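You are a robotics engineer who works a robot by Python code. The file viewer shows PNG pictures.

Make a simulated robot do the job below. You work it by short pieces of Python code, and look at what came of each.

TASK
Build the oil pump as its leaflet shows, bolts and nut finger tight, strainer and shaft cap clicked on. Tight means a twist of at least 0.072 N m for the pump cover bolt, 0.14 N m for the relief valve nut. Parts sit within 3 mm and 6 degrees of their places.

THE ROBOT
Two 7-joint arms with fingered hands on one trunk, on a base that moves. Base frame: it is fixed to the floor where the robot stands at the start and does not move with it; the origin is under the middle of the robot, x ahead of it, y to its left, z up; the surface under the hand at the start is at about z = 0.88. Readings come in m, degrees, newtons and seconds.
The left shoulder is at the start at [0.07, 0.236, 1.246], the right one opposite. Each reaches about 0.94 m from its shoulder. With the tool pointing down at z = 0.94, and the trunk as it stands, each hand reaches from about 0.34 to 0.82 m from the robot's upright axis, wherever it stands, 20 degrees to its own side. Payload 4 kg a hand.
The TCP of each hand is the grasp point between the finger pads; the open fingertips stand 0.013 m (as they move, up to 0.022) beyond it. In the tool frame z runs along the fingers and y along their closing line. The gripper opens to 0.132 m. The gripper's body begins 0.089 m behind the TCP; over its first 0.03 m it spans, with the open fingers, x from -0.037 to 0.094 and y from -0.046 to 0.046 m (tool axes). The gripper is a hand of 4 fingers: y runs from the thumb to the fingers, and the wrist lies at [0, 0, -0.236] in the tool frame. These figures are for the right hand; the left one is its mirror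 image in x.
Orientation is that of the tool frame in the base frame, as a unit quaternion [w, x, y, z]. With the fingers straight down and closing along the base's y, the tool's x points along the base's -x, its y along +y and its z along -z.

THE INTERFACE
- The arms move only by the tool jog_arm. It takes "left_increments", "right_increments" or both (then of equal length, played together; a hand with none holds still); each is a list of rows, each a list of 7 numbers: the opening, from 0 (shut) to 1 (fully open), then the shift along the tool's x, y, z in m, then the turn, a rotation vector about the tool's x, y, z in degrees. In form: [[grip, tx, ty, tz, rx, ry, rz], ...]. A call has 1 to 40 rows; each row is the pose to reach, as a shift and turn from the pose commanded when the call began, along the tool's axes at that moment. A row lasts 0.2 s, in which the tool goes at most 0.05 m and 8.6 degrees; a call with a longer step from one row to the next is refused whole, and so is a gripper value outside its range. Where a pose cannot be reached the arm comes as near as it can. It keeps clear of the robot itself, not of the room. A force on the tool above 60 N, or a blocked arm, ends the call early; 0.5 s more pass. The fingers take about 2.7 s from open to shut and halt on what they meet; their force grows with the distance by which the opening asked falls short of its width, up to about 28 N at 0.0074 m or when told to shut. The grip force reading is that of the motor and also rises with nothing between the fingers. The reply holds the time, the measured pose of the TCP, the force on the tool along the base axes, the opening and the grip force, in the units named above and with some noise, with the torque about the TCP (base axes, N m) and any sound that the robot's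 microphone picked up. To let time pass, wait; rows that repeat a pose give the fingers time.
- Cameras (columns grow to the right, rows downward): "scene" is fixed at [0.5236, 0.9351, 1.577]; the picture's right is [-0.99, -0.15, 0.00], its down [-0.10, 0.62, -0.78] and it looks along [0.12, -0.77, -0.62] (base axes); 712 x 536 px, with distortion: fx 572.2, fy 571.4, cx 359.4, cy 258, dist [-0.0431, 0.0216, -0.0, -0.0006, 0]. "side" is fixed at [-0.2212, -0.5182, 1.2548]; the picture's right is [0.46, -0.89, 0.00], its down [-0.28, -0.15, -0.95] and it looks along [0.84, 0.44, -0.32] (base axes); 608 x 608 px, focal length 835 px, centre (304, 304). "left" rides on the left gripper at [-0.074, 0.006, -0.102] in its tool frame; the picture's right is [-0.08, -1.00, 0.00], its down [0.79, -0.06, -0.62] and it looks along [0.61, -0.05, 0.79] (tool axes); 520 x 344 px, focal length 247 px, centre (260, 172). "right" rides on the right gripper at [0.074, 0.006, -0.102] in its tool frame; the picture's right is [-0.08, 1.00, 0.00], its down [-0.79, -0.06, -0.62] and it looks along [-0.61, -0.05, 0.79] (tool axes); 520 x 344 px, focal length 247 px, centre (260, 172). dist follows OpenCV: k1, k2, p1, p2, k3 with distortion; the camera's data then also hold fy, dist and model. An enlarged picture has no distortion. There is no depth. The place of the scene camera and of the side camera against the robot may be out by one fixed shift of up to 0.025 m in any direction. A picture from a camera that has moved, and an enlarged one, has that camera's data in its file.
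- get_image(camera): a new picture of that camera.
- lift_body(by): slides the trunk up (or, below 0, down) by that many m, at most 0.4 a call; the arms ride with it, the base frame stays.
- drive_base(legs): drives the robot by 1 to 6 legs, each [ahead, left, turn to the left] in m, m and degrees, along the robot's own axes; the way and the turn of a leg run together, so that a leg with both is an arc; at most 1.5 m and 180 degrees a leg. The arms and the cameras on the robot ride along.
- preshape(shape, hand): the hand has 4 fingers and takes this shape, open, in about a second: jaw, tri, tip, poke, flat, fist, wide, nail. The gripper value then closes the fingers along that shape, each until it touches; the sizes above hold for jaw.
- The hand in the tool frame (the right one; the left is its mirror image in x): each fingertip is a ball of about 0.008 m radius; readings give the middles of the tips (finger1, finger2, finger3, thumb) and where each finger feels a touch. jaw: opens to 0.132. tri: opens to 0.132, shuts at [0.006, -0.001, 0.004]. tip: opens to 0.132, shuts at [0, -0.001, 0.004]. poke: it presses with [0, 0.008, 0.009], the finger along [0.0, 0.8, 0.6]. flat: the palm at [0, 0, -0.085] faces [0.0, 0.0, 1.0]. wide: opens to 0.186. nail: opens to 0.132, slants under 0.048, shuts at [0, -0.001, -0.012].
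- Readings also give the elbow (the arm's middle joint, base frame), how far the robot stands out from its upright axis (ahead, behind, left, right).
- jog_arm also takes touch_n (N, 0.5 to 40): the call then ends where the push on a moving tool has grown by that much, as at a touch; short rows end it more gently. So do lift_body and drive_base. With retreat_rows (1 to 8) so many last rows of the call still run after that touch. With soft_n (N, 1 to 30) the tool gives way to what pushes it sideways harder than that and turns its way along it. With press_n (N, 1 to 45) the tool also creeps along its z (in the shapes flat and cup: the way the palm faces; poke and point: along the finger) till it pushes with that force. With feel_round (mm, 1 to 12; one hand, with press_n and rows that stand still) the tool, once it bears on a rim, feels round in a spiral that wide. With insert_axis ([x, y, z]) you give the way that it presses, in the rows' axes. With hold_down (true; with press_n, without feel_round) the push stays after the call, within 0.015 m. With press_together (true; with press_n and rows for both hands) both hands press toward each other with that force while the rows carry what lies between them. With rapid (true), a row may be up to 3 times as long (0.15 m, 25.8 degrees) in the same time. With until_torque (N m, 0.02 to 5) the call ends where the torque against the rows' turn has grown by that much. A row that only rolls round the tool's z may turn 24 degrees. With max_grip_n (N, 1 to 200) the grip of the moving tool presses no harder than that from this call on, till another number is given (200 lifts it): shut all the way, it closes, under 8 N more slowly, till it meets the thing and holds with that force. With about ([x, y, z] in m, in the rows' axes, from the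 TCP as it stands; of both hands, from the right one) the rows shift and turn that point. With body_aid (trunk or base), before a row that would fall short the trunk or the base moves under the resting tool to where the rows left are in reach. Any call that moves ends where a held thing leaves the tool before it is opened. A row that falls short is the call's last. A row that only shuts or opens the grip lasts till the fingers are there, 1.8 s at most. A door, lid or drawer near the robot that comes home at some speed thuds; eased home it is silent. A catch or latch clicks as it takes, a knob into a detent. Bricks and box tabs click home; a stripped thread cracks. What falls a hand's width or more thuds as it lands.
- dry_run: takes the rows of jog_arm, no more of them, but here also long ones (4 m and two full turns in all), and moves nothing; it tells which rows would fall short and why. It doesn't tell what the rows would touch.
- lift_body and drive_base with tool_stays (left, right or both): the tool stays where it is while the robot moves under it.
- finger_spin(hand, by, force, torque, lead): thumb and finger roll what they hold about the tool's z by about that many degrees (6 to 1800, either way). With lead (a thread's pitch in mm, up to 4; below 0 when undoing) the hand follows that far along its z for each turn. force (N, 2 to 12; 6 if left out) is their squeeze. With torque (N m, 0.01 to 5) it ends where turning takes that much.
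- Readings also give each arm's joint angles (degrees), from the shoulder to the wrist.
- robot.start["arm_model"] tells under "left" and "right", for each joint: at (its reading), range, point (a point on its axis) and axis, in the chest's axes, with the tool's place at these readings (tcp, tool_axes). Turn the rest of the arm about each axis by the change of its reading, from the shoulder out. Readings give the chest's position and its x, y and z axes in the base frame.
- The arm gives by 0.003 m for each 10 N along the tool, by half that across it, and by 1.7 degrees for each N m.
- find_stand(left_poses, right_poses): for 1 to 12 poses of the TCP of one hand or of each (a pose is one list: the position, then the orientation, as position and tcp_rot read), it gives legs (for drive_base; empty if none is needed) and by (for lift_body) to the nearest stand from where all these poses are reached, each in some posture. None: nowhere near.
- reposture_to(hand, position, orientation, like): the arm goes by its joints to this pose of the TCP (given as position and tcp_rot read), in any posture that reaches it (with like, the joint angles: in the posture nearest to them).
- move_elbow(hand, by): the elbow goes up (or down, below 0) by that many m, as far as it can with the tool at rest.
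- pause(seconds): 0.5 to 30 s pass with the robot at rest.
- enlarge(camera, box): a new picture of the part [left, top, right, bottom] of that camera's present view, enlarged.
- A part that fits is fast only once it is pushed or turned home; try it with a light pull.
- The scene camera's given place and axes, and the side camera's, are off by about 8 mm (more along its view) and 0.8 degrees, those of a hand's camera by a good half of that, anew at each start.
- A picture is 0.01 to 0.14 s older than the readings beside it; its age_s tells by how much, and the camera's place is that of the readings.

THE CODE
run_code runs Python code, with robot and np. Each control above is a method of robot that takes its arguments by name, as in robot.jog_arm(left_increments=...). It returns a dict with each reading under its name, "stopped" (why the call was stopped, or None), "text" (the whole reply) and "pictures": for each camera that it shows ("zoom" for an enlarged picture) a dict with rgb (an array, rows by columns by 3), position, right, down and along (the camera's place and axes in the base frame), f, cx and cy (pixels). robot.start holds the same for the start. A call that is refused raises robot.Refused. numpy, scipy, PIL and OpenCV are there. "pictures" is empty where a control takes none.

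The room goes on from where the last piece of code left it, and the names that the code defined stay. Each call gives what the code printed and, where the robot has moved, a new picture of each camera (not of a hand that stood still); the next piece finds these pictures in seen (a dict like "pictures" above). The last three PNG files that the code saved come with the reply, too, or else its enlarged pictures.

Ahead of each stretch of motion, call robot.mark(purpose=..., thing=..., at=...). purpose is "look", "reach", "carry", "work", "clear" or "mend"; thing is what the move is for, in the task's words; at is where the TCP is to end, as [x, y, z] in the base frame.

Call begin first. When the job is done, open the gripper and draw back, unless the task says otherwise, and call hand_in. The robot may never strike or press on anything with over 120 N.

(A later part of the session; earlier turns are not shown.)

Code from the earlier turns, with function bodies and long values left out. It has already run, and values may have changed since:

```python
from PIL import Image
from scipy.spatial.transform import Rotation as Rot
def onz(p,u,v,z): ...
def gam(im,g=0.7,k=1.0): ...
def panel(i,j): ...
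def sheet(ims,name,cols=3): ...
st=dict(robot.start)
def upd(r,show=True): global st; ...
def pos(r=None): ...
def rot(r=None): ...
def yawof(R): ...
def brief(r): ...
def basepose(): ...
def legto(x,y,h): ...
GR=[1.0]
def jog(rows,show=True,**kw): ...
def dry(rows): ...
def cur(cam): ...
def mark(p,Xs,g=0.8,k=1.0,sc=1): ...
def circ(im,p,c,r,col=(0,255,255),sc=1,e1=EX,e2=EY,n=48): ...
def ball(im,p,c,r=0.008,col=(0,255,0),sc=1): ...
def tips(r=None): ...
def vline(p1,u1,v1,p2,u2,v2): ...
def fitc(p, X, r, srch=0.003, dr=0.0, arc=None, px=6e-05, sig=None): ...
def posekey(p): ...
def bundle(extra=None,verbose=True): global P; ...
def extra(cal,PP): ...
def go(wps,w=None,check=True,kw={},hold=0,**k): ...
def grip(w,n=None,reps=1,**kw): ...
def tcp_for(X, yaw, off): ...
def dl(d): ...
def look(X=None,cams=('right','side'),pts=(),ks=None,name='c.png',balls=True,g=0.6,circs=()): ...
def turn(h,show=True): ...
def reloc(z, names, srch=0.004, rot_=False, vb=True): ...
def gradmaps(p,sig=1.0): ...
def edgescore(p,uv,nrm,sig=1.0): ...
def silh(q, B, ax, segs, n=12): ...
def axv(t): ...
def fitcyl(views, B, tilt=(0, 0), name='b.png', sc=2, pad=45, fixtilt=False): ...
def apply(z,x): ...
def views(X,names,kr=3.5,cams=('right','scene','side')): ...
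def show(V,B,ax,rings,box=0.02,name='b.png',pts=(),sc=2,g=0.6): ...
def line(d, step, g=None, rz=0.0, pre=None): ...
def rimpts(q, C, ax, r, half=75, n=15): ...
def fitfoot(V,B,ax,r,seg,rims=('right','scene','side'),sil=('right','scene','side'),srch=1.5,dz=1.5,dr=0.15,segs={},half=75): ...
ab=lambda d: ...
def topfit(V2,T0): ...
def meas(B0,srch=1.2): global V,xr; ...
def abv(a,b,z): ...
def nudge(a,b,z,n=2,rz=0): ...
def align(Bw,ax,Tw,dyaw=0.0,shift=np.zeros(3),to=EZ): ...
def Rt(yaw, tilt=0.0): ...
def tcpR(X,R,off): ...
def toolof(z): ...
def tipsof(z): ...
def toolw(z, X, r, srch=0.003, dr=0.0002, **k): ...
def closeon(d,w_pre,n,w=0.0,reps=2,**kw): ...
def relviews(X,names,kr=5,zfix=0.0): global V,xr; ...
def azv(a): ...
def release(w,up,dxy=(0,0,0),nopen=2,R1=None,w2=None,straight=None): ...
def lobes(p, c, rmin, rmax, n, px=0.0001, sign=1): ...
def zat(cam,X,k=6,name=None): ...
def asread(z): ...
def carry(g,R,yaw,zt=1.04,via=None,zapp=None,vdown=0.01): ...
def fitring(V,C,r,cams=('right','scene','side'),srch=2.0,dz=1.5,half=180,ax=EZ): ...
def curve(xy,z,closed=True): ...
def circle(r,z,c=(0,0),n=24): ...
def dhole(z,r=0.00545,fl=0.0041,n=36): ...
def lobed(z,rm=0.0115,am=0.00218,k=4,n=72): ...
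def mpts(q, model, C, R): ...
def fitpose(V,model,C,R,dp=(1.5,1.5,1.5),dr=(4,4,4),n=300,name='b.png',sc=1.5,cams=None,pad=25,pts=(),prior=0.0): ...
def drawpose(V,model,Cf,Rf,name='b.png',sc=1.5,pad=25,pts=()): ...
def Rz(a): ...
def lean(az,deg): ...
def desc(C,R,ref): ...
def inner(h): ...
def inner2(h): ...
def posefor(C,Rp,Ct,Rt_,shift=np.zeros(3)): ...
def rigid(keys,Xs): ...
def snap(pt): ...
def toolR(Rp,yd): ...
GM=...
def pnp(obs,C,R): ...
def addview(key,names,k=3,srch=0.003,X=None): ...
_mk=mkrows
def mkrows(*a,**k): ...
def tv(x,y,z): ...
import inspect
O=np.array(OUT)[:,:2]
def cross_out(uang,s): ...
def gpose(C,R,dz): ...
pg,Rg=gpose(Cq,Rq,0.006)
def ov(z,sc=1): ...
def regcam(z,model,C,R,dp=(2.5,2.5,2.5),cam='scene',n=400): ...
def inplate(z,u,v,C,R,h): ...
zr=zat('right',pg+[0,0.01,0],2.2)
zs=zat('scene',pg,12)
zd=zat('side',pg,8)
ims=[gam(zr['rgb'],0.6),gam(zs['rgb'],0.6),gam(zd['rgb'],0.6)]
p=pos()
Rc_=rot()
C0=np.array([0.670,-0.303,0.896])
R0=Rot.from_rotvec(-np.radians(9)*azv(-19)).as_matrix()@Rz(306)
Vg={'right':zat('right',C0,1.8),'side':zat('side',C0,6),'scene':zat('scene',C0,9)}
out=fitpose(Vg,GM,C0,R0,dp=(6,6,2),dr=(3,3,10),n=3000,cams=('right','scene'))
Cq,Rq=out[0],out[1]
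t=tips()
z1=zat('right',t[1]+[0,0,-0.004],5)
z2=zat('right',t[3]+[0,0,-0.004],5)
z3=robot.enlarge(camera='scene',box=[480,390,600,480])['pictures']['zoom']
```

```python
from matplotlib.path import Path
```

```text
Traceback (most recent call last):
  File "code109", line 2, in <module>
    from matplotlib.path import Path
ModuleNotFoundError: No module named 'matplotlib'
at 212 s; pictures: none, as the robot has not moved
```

```python
import cv2
img=np.zeros((1000,1000),np.uint8); cv2.fillPoly(img,[np.round(O*1e4+500).astype(np.int32)],1)
for m in GM[1:]:
    m_=np.array(m[0] if isinstance(m,tuple) else m)
    print(m_.shape, m_[:,:2].mean(0).round(4), np.ptp(m_[:,0]).round(4))
    cv2.fillPoly(img,[np.round(m_[:,:2]*1e4+500).astype(np.int32)],0)
yy,xx=np.nonzero(img); COM=np.array([xx.mean()-500,yy.mean()-500])*1e-4; print('COM',COM,'area',len(xx)*1e-2)
for ua in (-36.5,99):
    print('dir',ua,'com s',COM@azv(ua)[:2])
    for s in (-6,-3,0,3,6,9): 
        x_=cross_out(ua,s*1e-3); print(s,np.round(np.array(x_)*1e3,1),round((x_[1]-x_[0])*1e3,1))
zs=zat('scene',Cq,12); Cs,Rs=regcam(zs,GM,Cq,Rq,dp=(1.5,1.5,1.5))
pts=[]
for s in (-0.003,0.0):
  for v_ in cross_out(-36.5,s): pts.append(Cs+Rs@(azv(-36.5)*s+azv(53.5)*v_))
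print(np.round(pts,4))
Image.fromarray(np.array(mark(zs,pts,0.6,1.0,2))).save('c.png')
```

```text
(40, 3) [ 0.0022 -0.    ] 0.042
(12, 3) [0.    0.032] 0.007
(12, 3) [ 0.0279 -0.016 ] 0.007
(12, 3) [ 0.0082 -0.0301] 0.0086
(12, 3) [-0.0276 -0.0161] 0.007
(12, 3) [-0.026   0.0159] 0.0086
COM [-0.0039 -0.0011] area 2436.06
dir -36.5 com s -0.0025231252335559074
-6 [-36.2  31.3] 67.5
-3 [-35.4  30.6] 65.9
0 [-34.5  29.8] 64.3
3 [-33.7  29. ] 62.8
6 [-32.9  28.3] 61.2
9 [-32.1  27.4] 59.6
dir 99 com s -0.0004490830953496557
-6 [-31.   37.6] 68.6
-3 [-30.3  37. ] 67.3
0 [-29.8  36.4] 66.2
3 [-29.1  35.7] 64.9
6 [-28.5  35.1] 63.6
9 [-27.6  34.4] 62.1
[[ 0.6393 -0.3015  0.8954]
 [ 0.7051 -0.304   0.8923]
 [ 0.64   -0.3045  0.8958]
 [ 0.7042 -0.3069  0.8927]]
at 212 s; pictures: x.png, c.png
```

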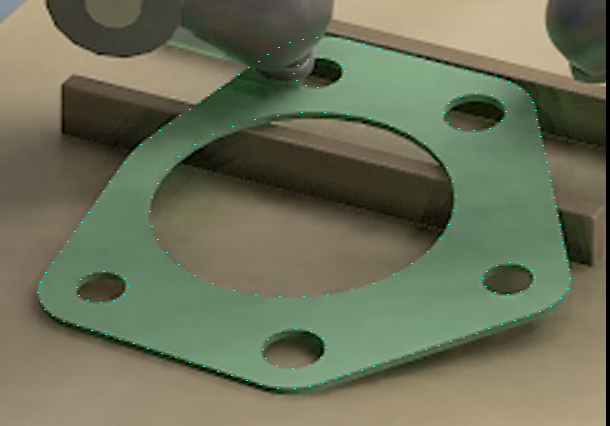

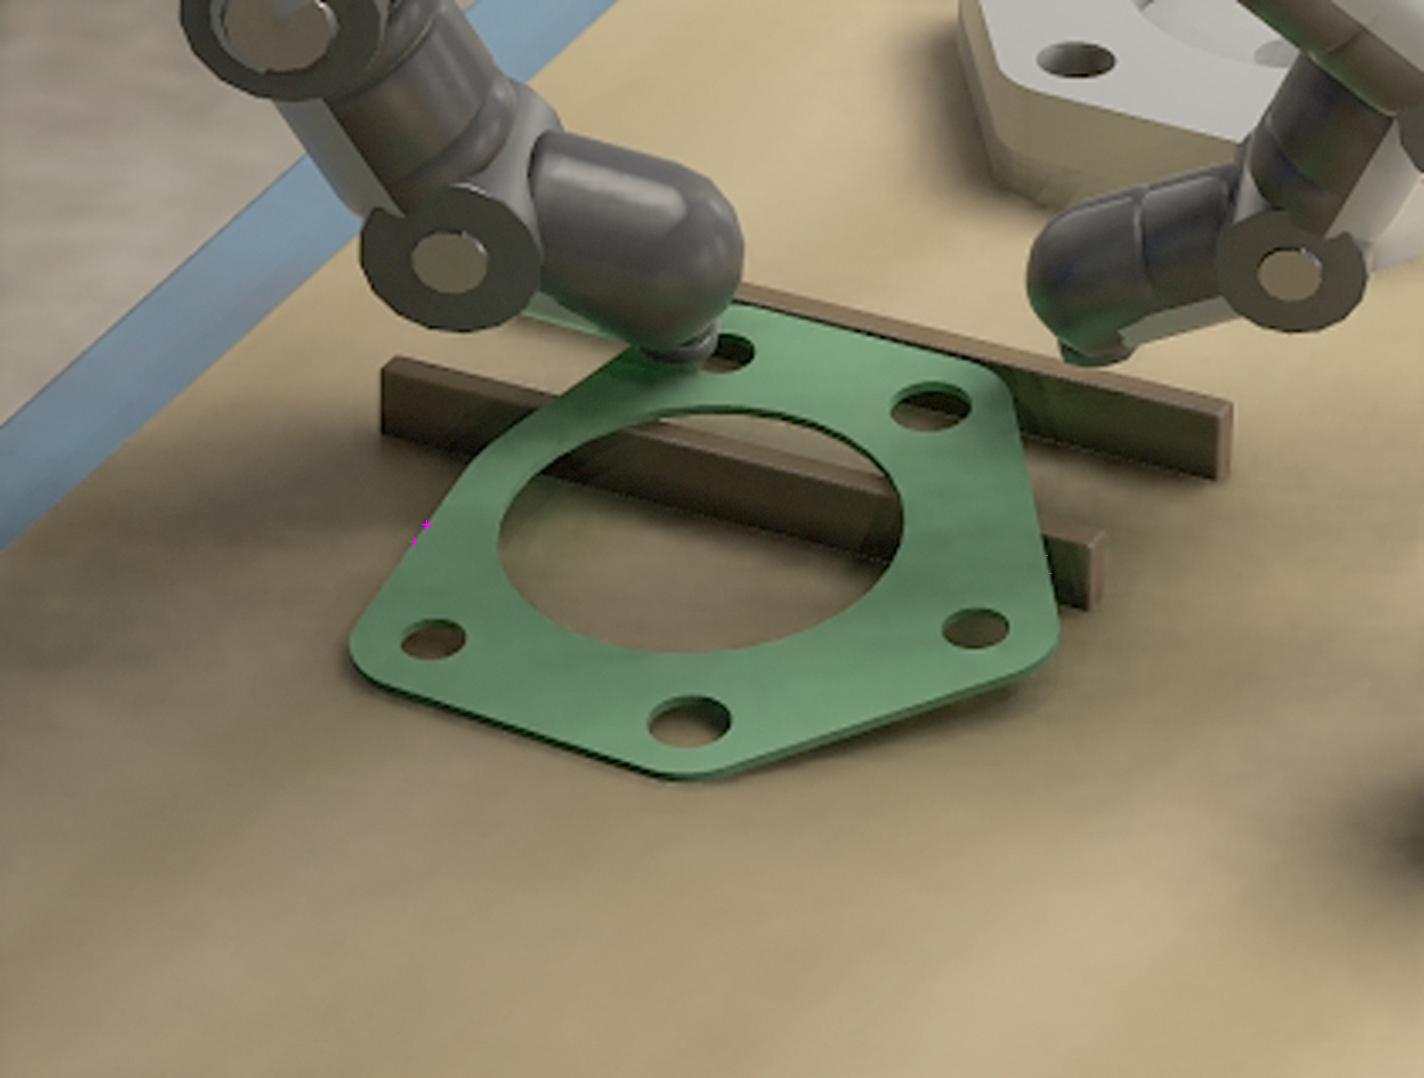

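```python
p_=cur('scene')
print([onz(p_,u,v,0.888).round(3) for u,v in ((298,205),(457,251),(530,152),(350,153))])
def gpose2(C,R,s,dz,ua=-36.5,fing=+1):
    x_=cross_out(ua,s); gp=azv(ua)*s+azv(ua+90)*np.mean(x_)
    y=R@azv(ua+90)*fing; z=-R[:,2]
    return C+R@gp+R[:,2]*dz, np.c_[np.cross(y,z),y,z]
pg,Rg=gpose2(Cs,Rs,-0.004,0.010)
print(pg,yawof(Rg))
for sp in ([0.023,0.1,-0.001],[-0.023,0.1,-0.001],[0.023,0.093,0.004],[-0.023,0.093,0.004]):
    X=pg-Rs[:,2]*0.0115+Rg@np.array(sp); print(X.round(4),ab(X))
print([ab(onz(p_,u,v,0.888)) for u,v in ((298,205),(350,153))])
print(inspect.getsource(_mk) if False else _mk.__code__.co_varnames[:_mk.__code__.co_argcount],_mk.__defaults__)
```

```text
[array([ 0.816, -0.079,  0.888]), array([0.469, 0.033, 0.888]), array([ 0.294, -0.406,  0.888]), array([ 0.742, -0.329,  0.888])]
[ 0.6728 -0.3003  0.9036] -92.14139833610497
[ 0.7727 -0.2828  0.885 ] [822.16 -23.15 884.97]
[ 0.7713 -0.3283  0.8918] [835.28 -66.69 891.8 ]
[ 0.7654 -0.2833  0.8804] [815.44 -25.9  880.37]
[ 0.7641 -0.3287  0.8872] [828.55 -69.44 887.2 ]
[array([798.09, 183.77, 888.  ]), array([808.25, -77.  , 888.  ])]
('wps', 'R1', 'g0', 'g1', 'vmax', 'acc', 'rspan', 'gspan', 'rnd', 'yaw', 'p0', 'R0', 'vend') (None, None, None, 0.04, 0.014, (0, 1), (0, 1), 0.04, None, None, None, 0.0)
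at 212 s; pictures: none, as the robot has not moved
```

```python
Rg2=Rg@Rot.from_rotvec([0,np.radians(4.0),0]).as_matrix()
if abs(Rg2[2,0])>abs(Rg[2,0]): Rg2=Rg@Rot.from_rotvec([0,np.radians(-4.0),0]).as_matrix()
print(Rg2.round(3))
pg,_=gpose2(Cs,Rs,-0.004,0.013)
p=pos()
robot.mark(purpose="mend",thing="gasket",at=list(map(float,pg)))
wps=[p+[0,0,0.06],np.array([pg[0],pg[1],0.96]),pg]
rows=mkrows(wps,g1=0.057/0.132,R1=Rg2,yaw=-92,rspan=(0.2,0.8),gspan=(0.2,0.6))
print(len(rows));print(np.round(rows,3)[::3]); print(dry(rows))
```

```text
[[ 0.033  0.998 -0.051]
 [ 0.996 -0.037 -0.078]
 [-0.079 -0.048 -0.996]]
28
[[  0.227   0.001   0.     -0.007   0.      0.      0.   ]
 [  0.251   0.006   0.002  -0.032  -2.037  -2.039  13.958]
 [  0.29    0.007   0.002  -0.043  -4.739  -4.97   36.576]
 [  0.329   0.005   0.002  -0.053  -6.78   -7.322  59.331]
 [  0.368  -0.     -0.     -0.06   -8.231  -8.916  82.202]
 [  0.407  -0.01   -0.004  -0.063  -9.171  -9.549 105.159]
 [  0.432  -0.019  -0.007  -0.061  -9.698  -8.97  128.161]
 [  0.432  -0.025  -0.009  -0.053  -9.938  -6.861 151.15 ]
 [  0.432  -0.028  -0.01   -0.043 -10.065  -2.792 174.028]
 [  0.432  -0.034  -0.012  -0.014 -10.113  -1.181 180.558]]
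every row is in reach
right fingertips at the last pose, as now bent (base frame): [[0.774, -0.28, 0.911], [0.695, -0.3, 0.918], [0.772, -0.326, 0.916], [0.648, -0.298, 0.921]]
at 212 s; pictures: scene, side
```

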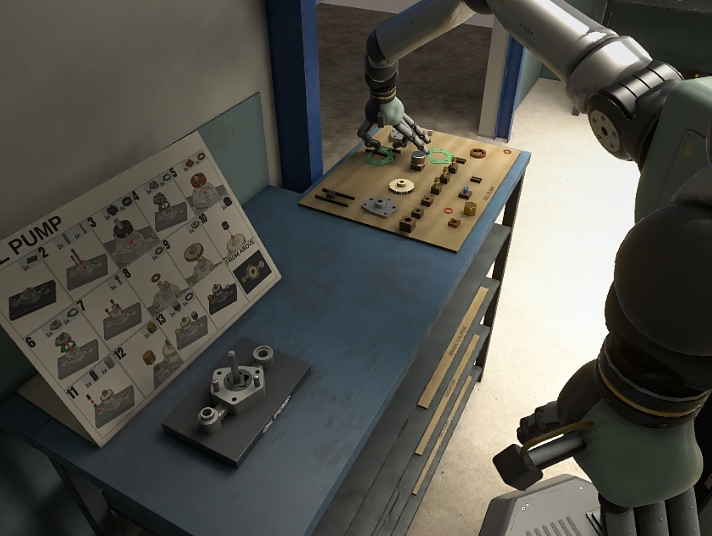

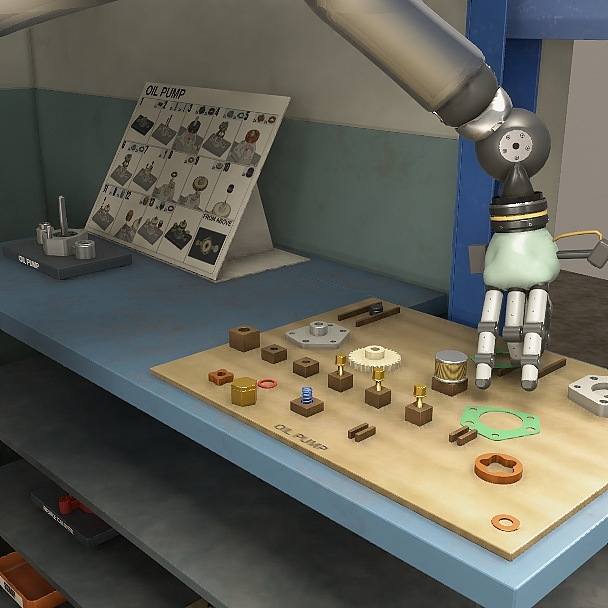

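```python
wps=[p+[0,0,0.075],np.array([pg[0],pg[1],0.97]),pg]
r=go(wps,w=0.057,R1=Rg2,yaw=-92,rspan=(0.3,0.85),gspan=(0.2,0.6),kw=dict(max_grip_n=2))
print(st['right_fingertips'])
def gviews(C,name='c.png',ks=(2.0,12,8)):
    zr=zat('right',C,ks[0]); zs=zat('scene',C,ks[1]); zd=zat('side',C,ks[2])
    sheet([np.array(mark(zr,[],0.6,1.0,1.36)),gam(zs['rgb'],0.6),gam(zd['rgb'],0.6)],name,2)
    return {'right':zr,'scene':zs,'side':zd}
Vg=gviews(Cs)
```

```text
t 218.7 p [ 0.6733 -0.3009  0.9081] yaw -91.8 tilt [-2.57 -4.25] F [-0.2, -1.1, 0.5] w 0.0558 gf 0.1 | stop: None
    ["right joints allow a turn about the tool's z of: [100.0, -350.0]"]
[[0.0228, 0.1028, -0.0117], [-0.0002, 0.0358, -0.0046], [-0.0235, 0.1017, -0.0132], [-0.0005, -0.0378, -0.0064]]
at 219 s; pictures: scene, right, side, c.png
```

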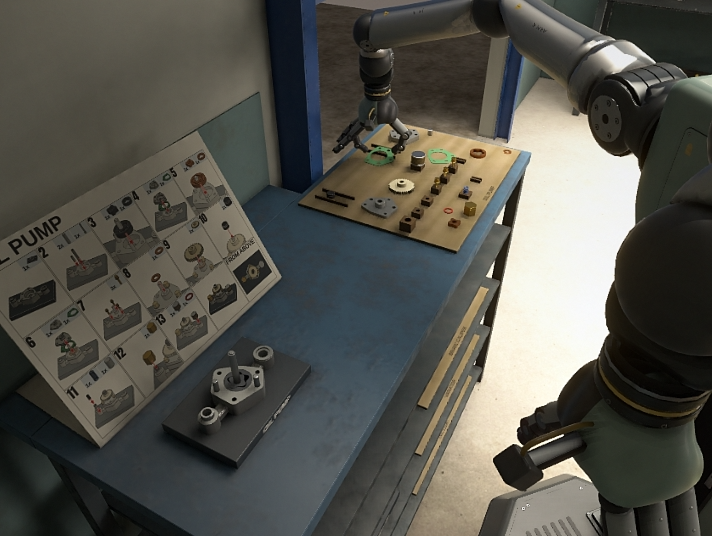

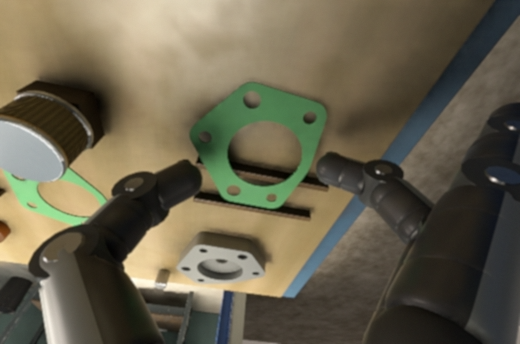

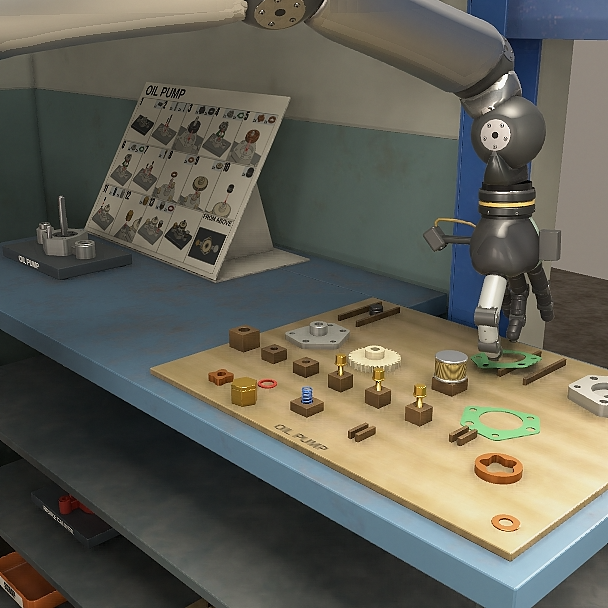

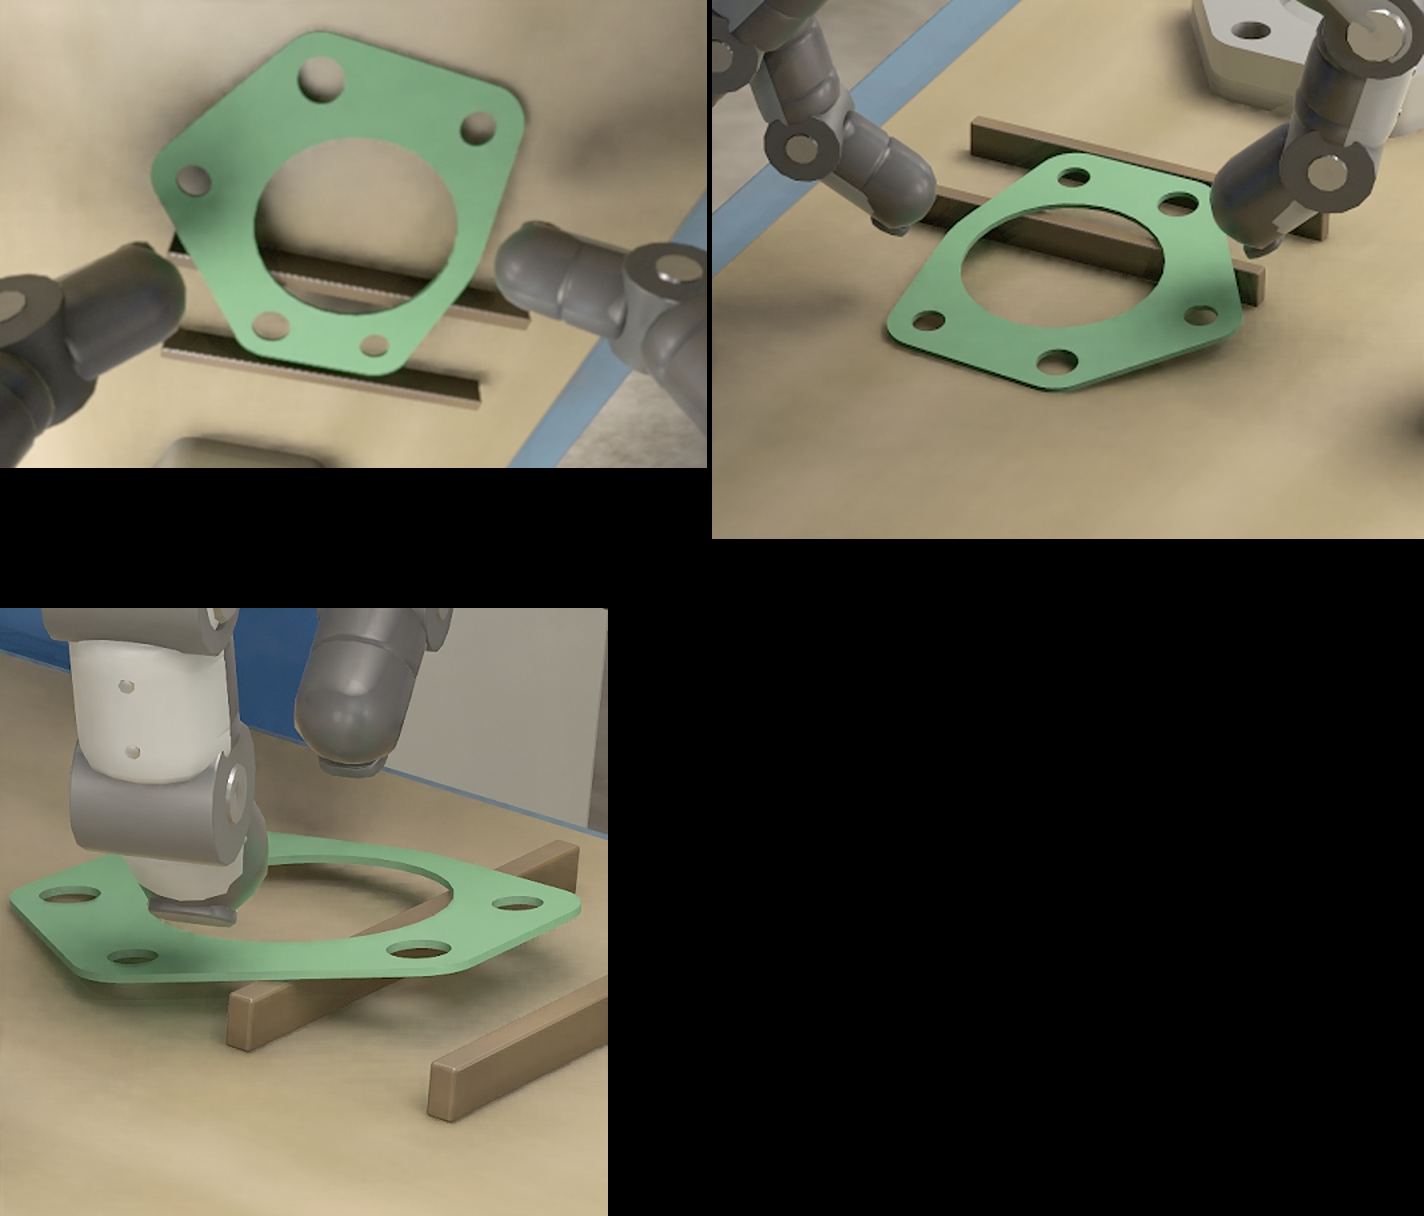

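```python
robot.mark(purpose="reach",thing="gasket",at=list(map(float,pos()+tv(0,0,14))))
r=jog(line(tv(1.0,0.3,14.0),0.003),touch_n=1.2)
print(st['right_fingertips'],st.get('right_touch'))
Vg=gviews(Cs)
```

```text
t 220.3 p [ 0.6716 -0.3002  0.8988] yaw -91.9 tilt [-2.74 -4.41] F [-0.1, -0.8, 0.8] w 0.0559 gf 0.1 | stop: stopped in row 5 (right hand): the force on the tool changed by as much as was asked; the commanded pose now lies on the row's line, as far along as the tool got
    ["right joints allow a turn about the tool's z of: [100.0, -340.0]", "stopped in row 5 (right hand): the force on the tool changed by as much as was asked; the commanded pose now lies on the row's line, as far along as the tool got"]
[[0.0228, 0.1028, -0.0117], [-0.0002, 0.0358, -0.0046], [-0.0235, 0.1017, -0.0132], [-0.0005, -0.0378, -0.0064]] None
at 220 s; pictures: scene, right, side, c.png
```

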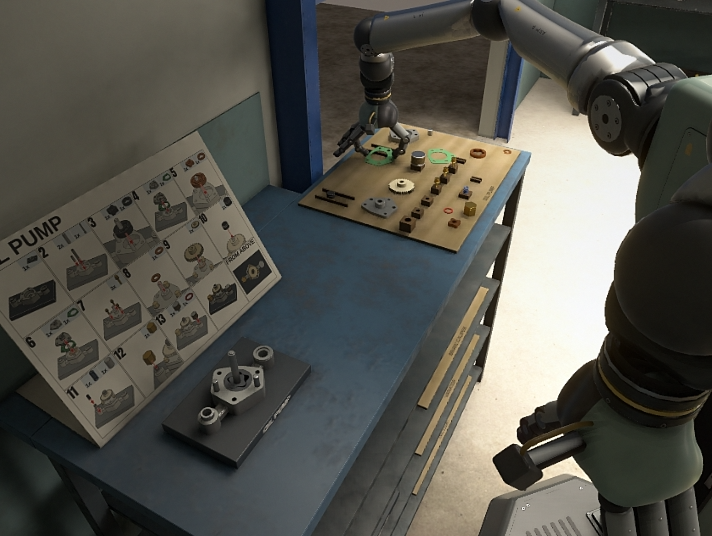

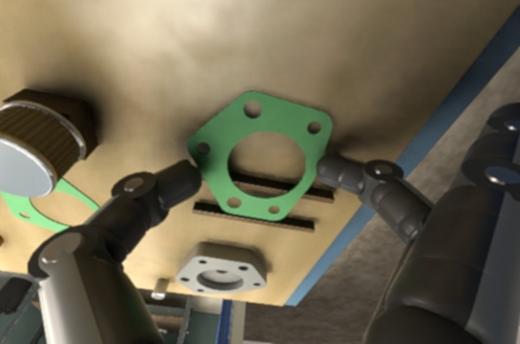

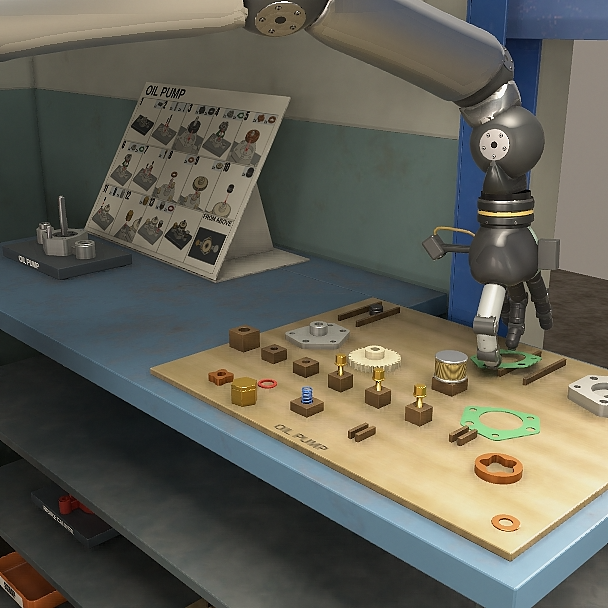

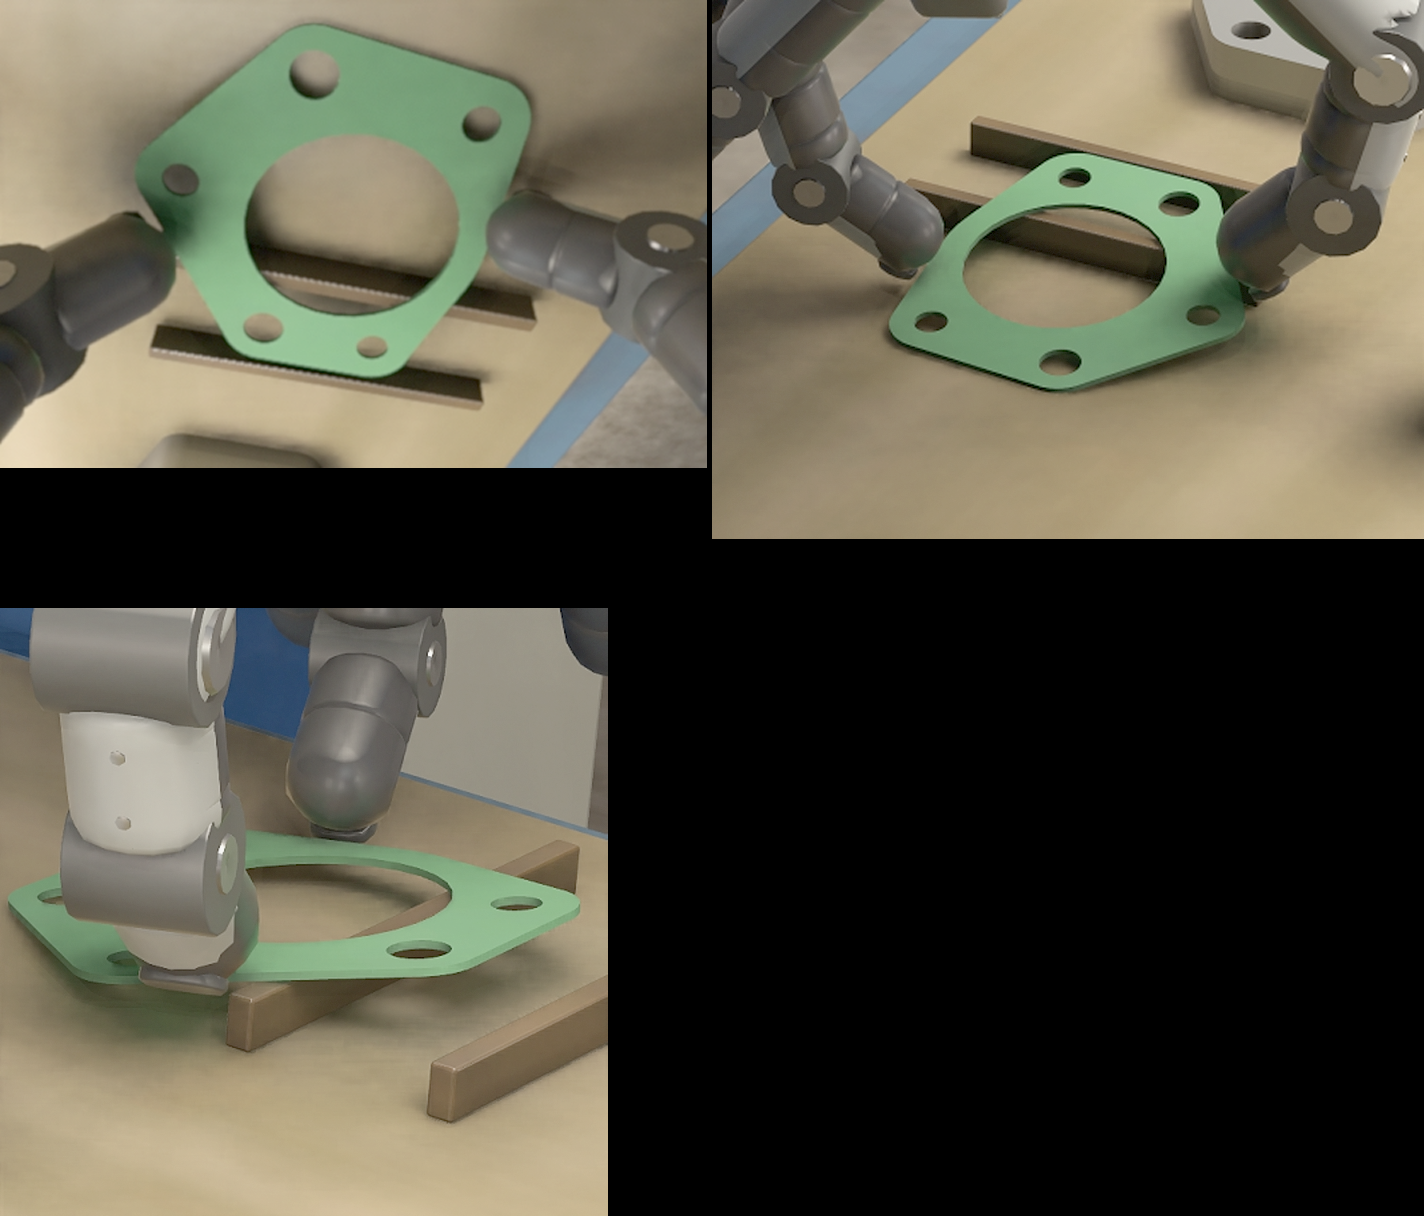

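```python
r=jog([[GR[0],0.0012,0.0004,0,0,0,0],[GR[0],0.0013,0.0004,0.002,0,0,0],[GR[0],0.0013,0.0004,0.004,0,0,0]])
print(st['right_fingertips'],st.get('right_touch'))
Vg=gviews(Cs)
```

```text
t 221.2 p [ 0.6718 -0.299   0.8957] yaw -92.0 tilt [-2.66 -4.33] F [0.3, 0.0, 3.5] w 0.0558 gf 0.1 | stop: None
    ['right_touch: [-, [0.0009, 0.0317, 0.0013], -, [0.0007, -0.0335, 0.0013]]', "right joints allow a turn about the tool's z of: [90.0, -340.0]"]
[[0.0228, 0.1028, -0.0117], [-0.0002, 0.0358, -0.0046], [-0.0235, 0.1017, -0.0132], [-0.0005, -0.0378, -0.0064]] [None, [0.0009, 0.0317, 0.0013], None, [0.0007, -0.0335, 0.0013]]
at 221 s; pictures: scene, side, c.png
```

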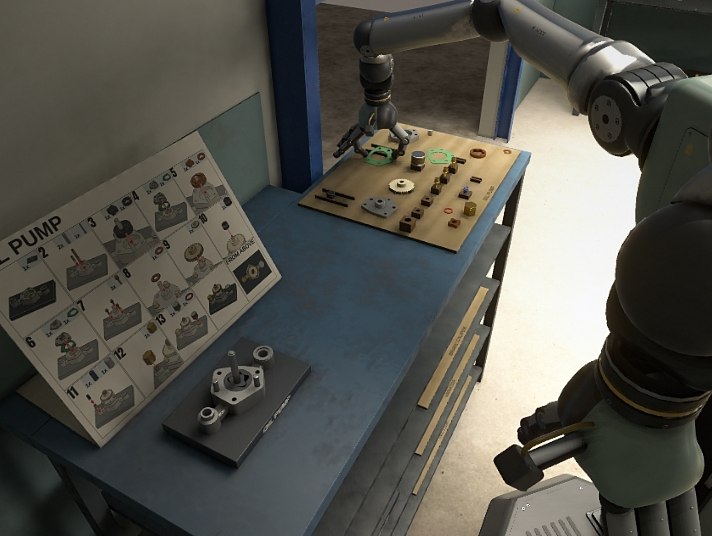

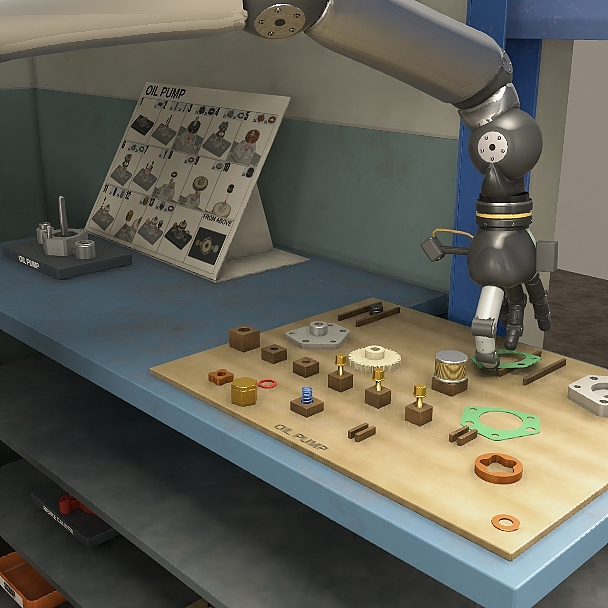

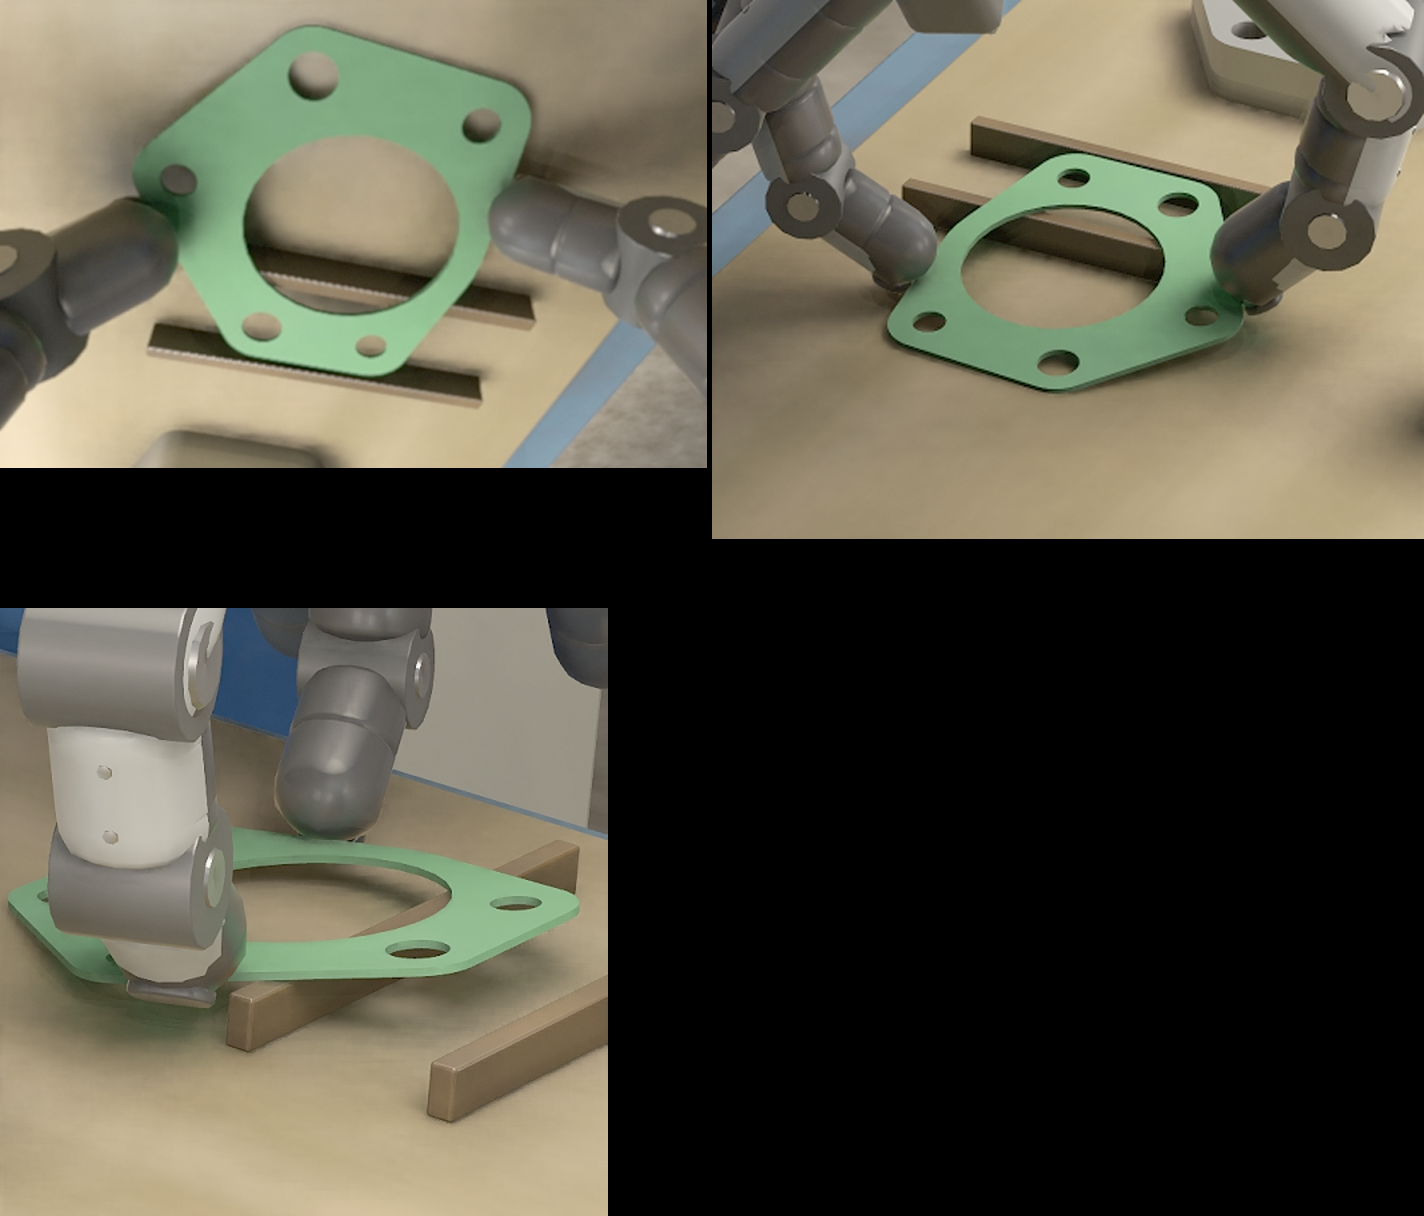

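```python
g=0.046/0.132
r=jog([[g,0,0,0.0003,0,0,0],[g,0,0,0.0007,0,0,0],[g,0,0,0.001,0,0,0],[g,0,0,0.001,0,0,0],[g,0,0,0.001,0,0,0]],max_grip_n=2)
print(st['right_fingertips'],st.get('right_touch'))
Vg=gviews(Cs)
```

```text
t 222.7 p [ 0.6721 -0.2985  0.8951] yaw -92.0 tilt [-2.67 -4.33] F [-0.2, 0.9, 5.3] w 0.0551 gf 2.1 | stop: None
    ['left_mean force: [-0.18, -0.09, -0.07]', 'right_mean force: [-0.23, -0.18, 5.6]', 'right_touch: [-, [0.0005, 0.032, -0.0006], -, [0.0005, -0.0338, 0.0008]]', "right joints allow a turn about the tool's z of: [90.0, -340.0]"]
[[0.0243, 0.0955, -0.0056], [-0.0003, 0.0359, -0.0062], [-0.0234, 0.0985, -0.0078], [-0.0002, -0.037, -0.0079]] [None, [0.0005, 0.032, -0.0006], None, [0.0005, -0.0338, 0.0008]]
at 223 s; pictures: scene, side, c.png
```

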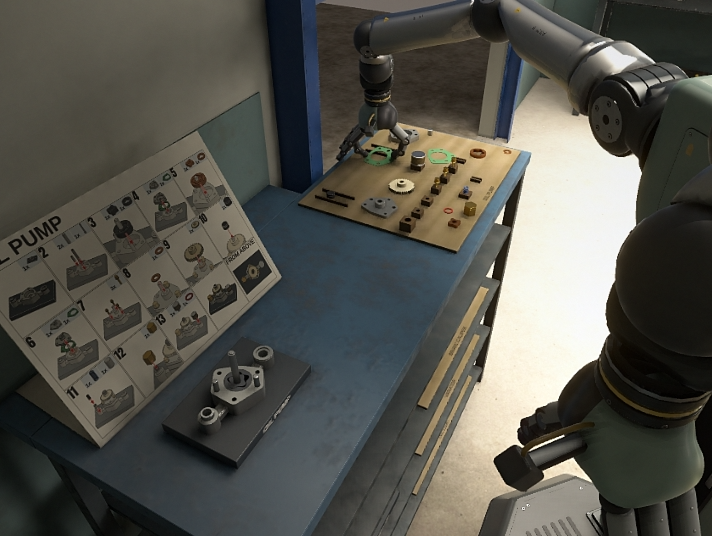

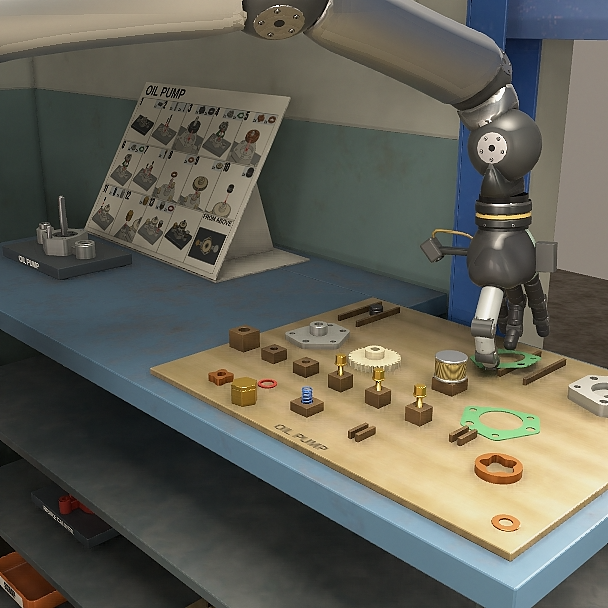

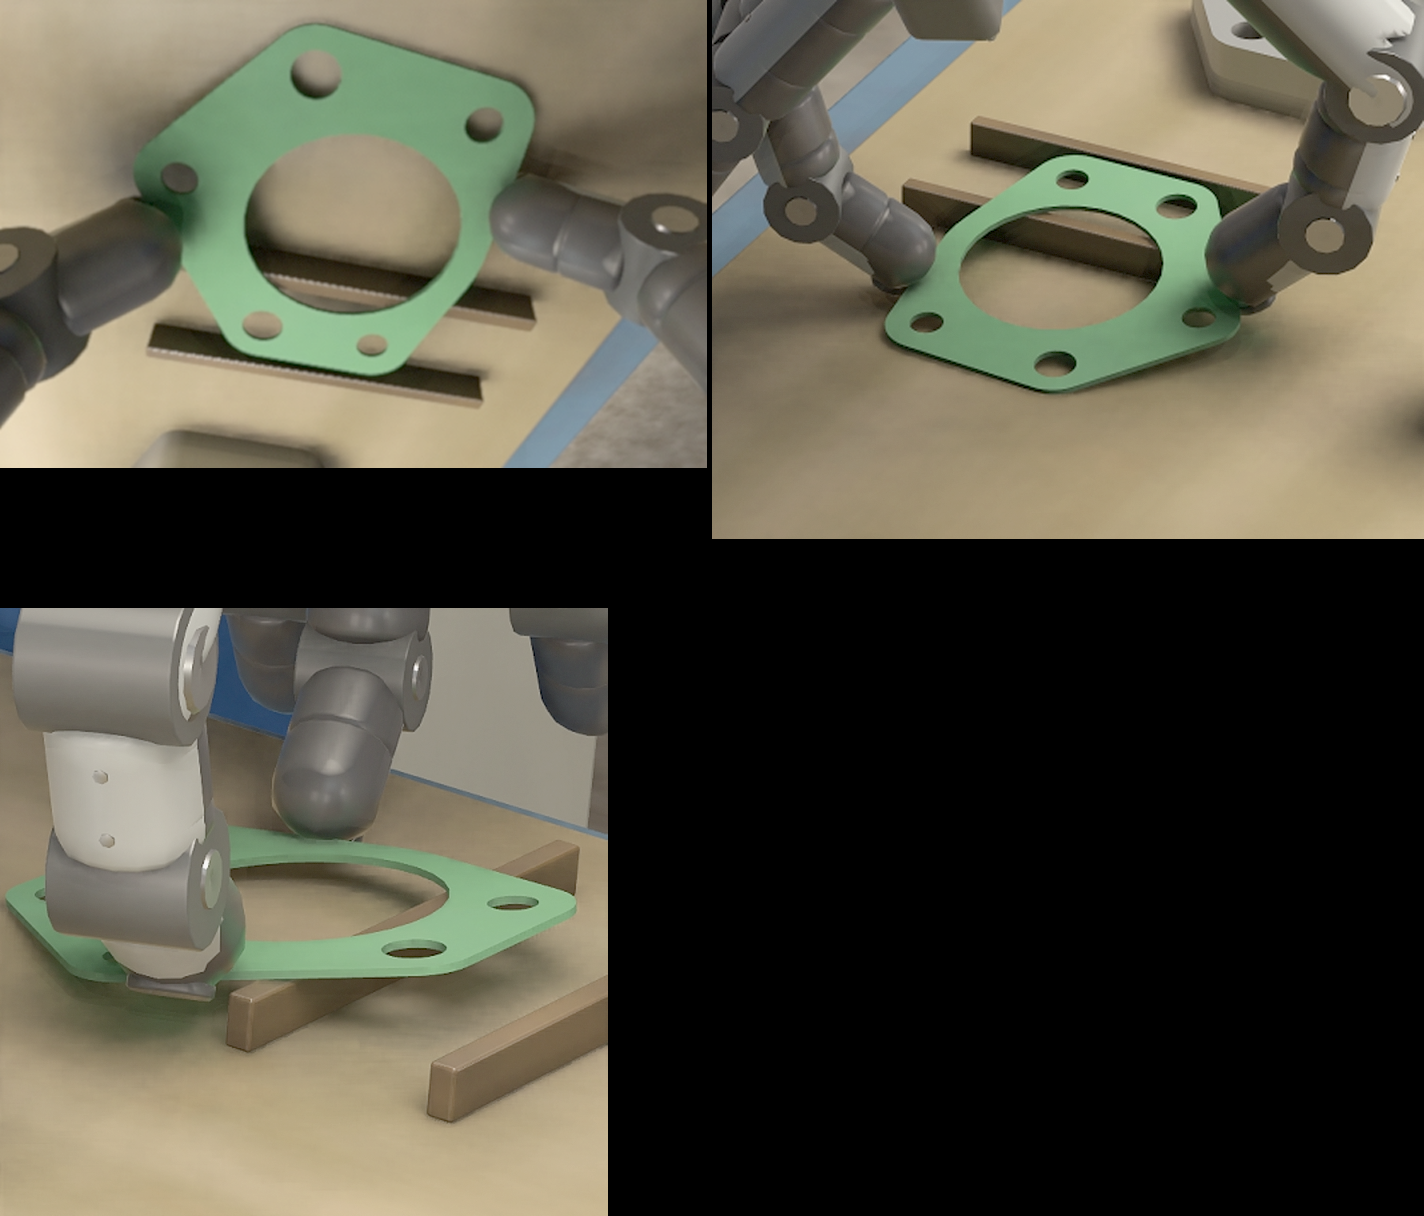

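```python
r=jog([[g,0,0,-0.0005,0,0,0],[g,0,0,-0.001,0,0,0],[g,0,0,-0.0015,0,0,0],[g,0,0,-0.0015,0,0,0],[g,0,0,-0.0015,0,0,0]],max_grip_n=2)
print(st['right_fingertips'],st.get('right_touch'))
def tipviews(name='c.png',k=22):
    t=tips(); ims=[]
    for X in (t[1],t[3]):
        for cam,kk in (('scene',k),('side',14)):
            ims.append(gam(zat(cam,X+[0,0,-0.005],kk)['rgb'],0.5))
    sheet(ims,name,2)
tipviews()
```

```text
t 223.8 p [ 0.6723 -0.2988  0.8956] yaw -92.0 tilt [-2.66 -4.33] F [-1.0, -0.3, 1.9] w 0.0552 gf 2.1 | stop: None
    ['left_mean force: [-0.2, -0.28, 0.02]', 'right_mean force: [-0.58, 0.75, 2.53]', 'right_touch: [-, [-0.0001, 0.0323, 0.0011], -, [0.0027, -0.0339, 0.0015]]', "right joints allow a turn about the tool's z of: [90.0, -340.0]"]
[[0.0243, 0.0955, -0.0056], [-0.0003, 0.0359, -0.0062], [-0.0231, 0.0946, -0.0061], [-0.0002, -0.037, -0.0079]] [None, [-0.0001, 0.0323, 0.0011], None, [0.0027, -0.0339, 0.0015]]
at 224 s; pictures: scene, side, c.png
```

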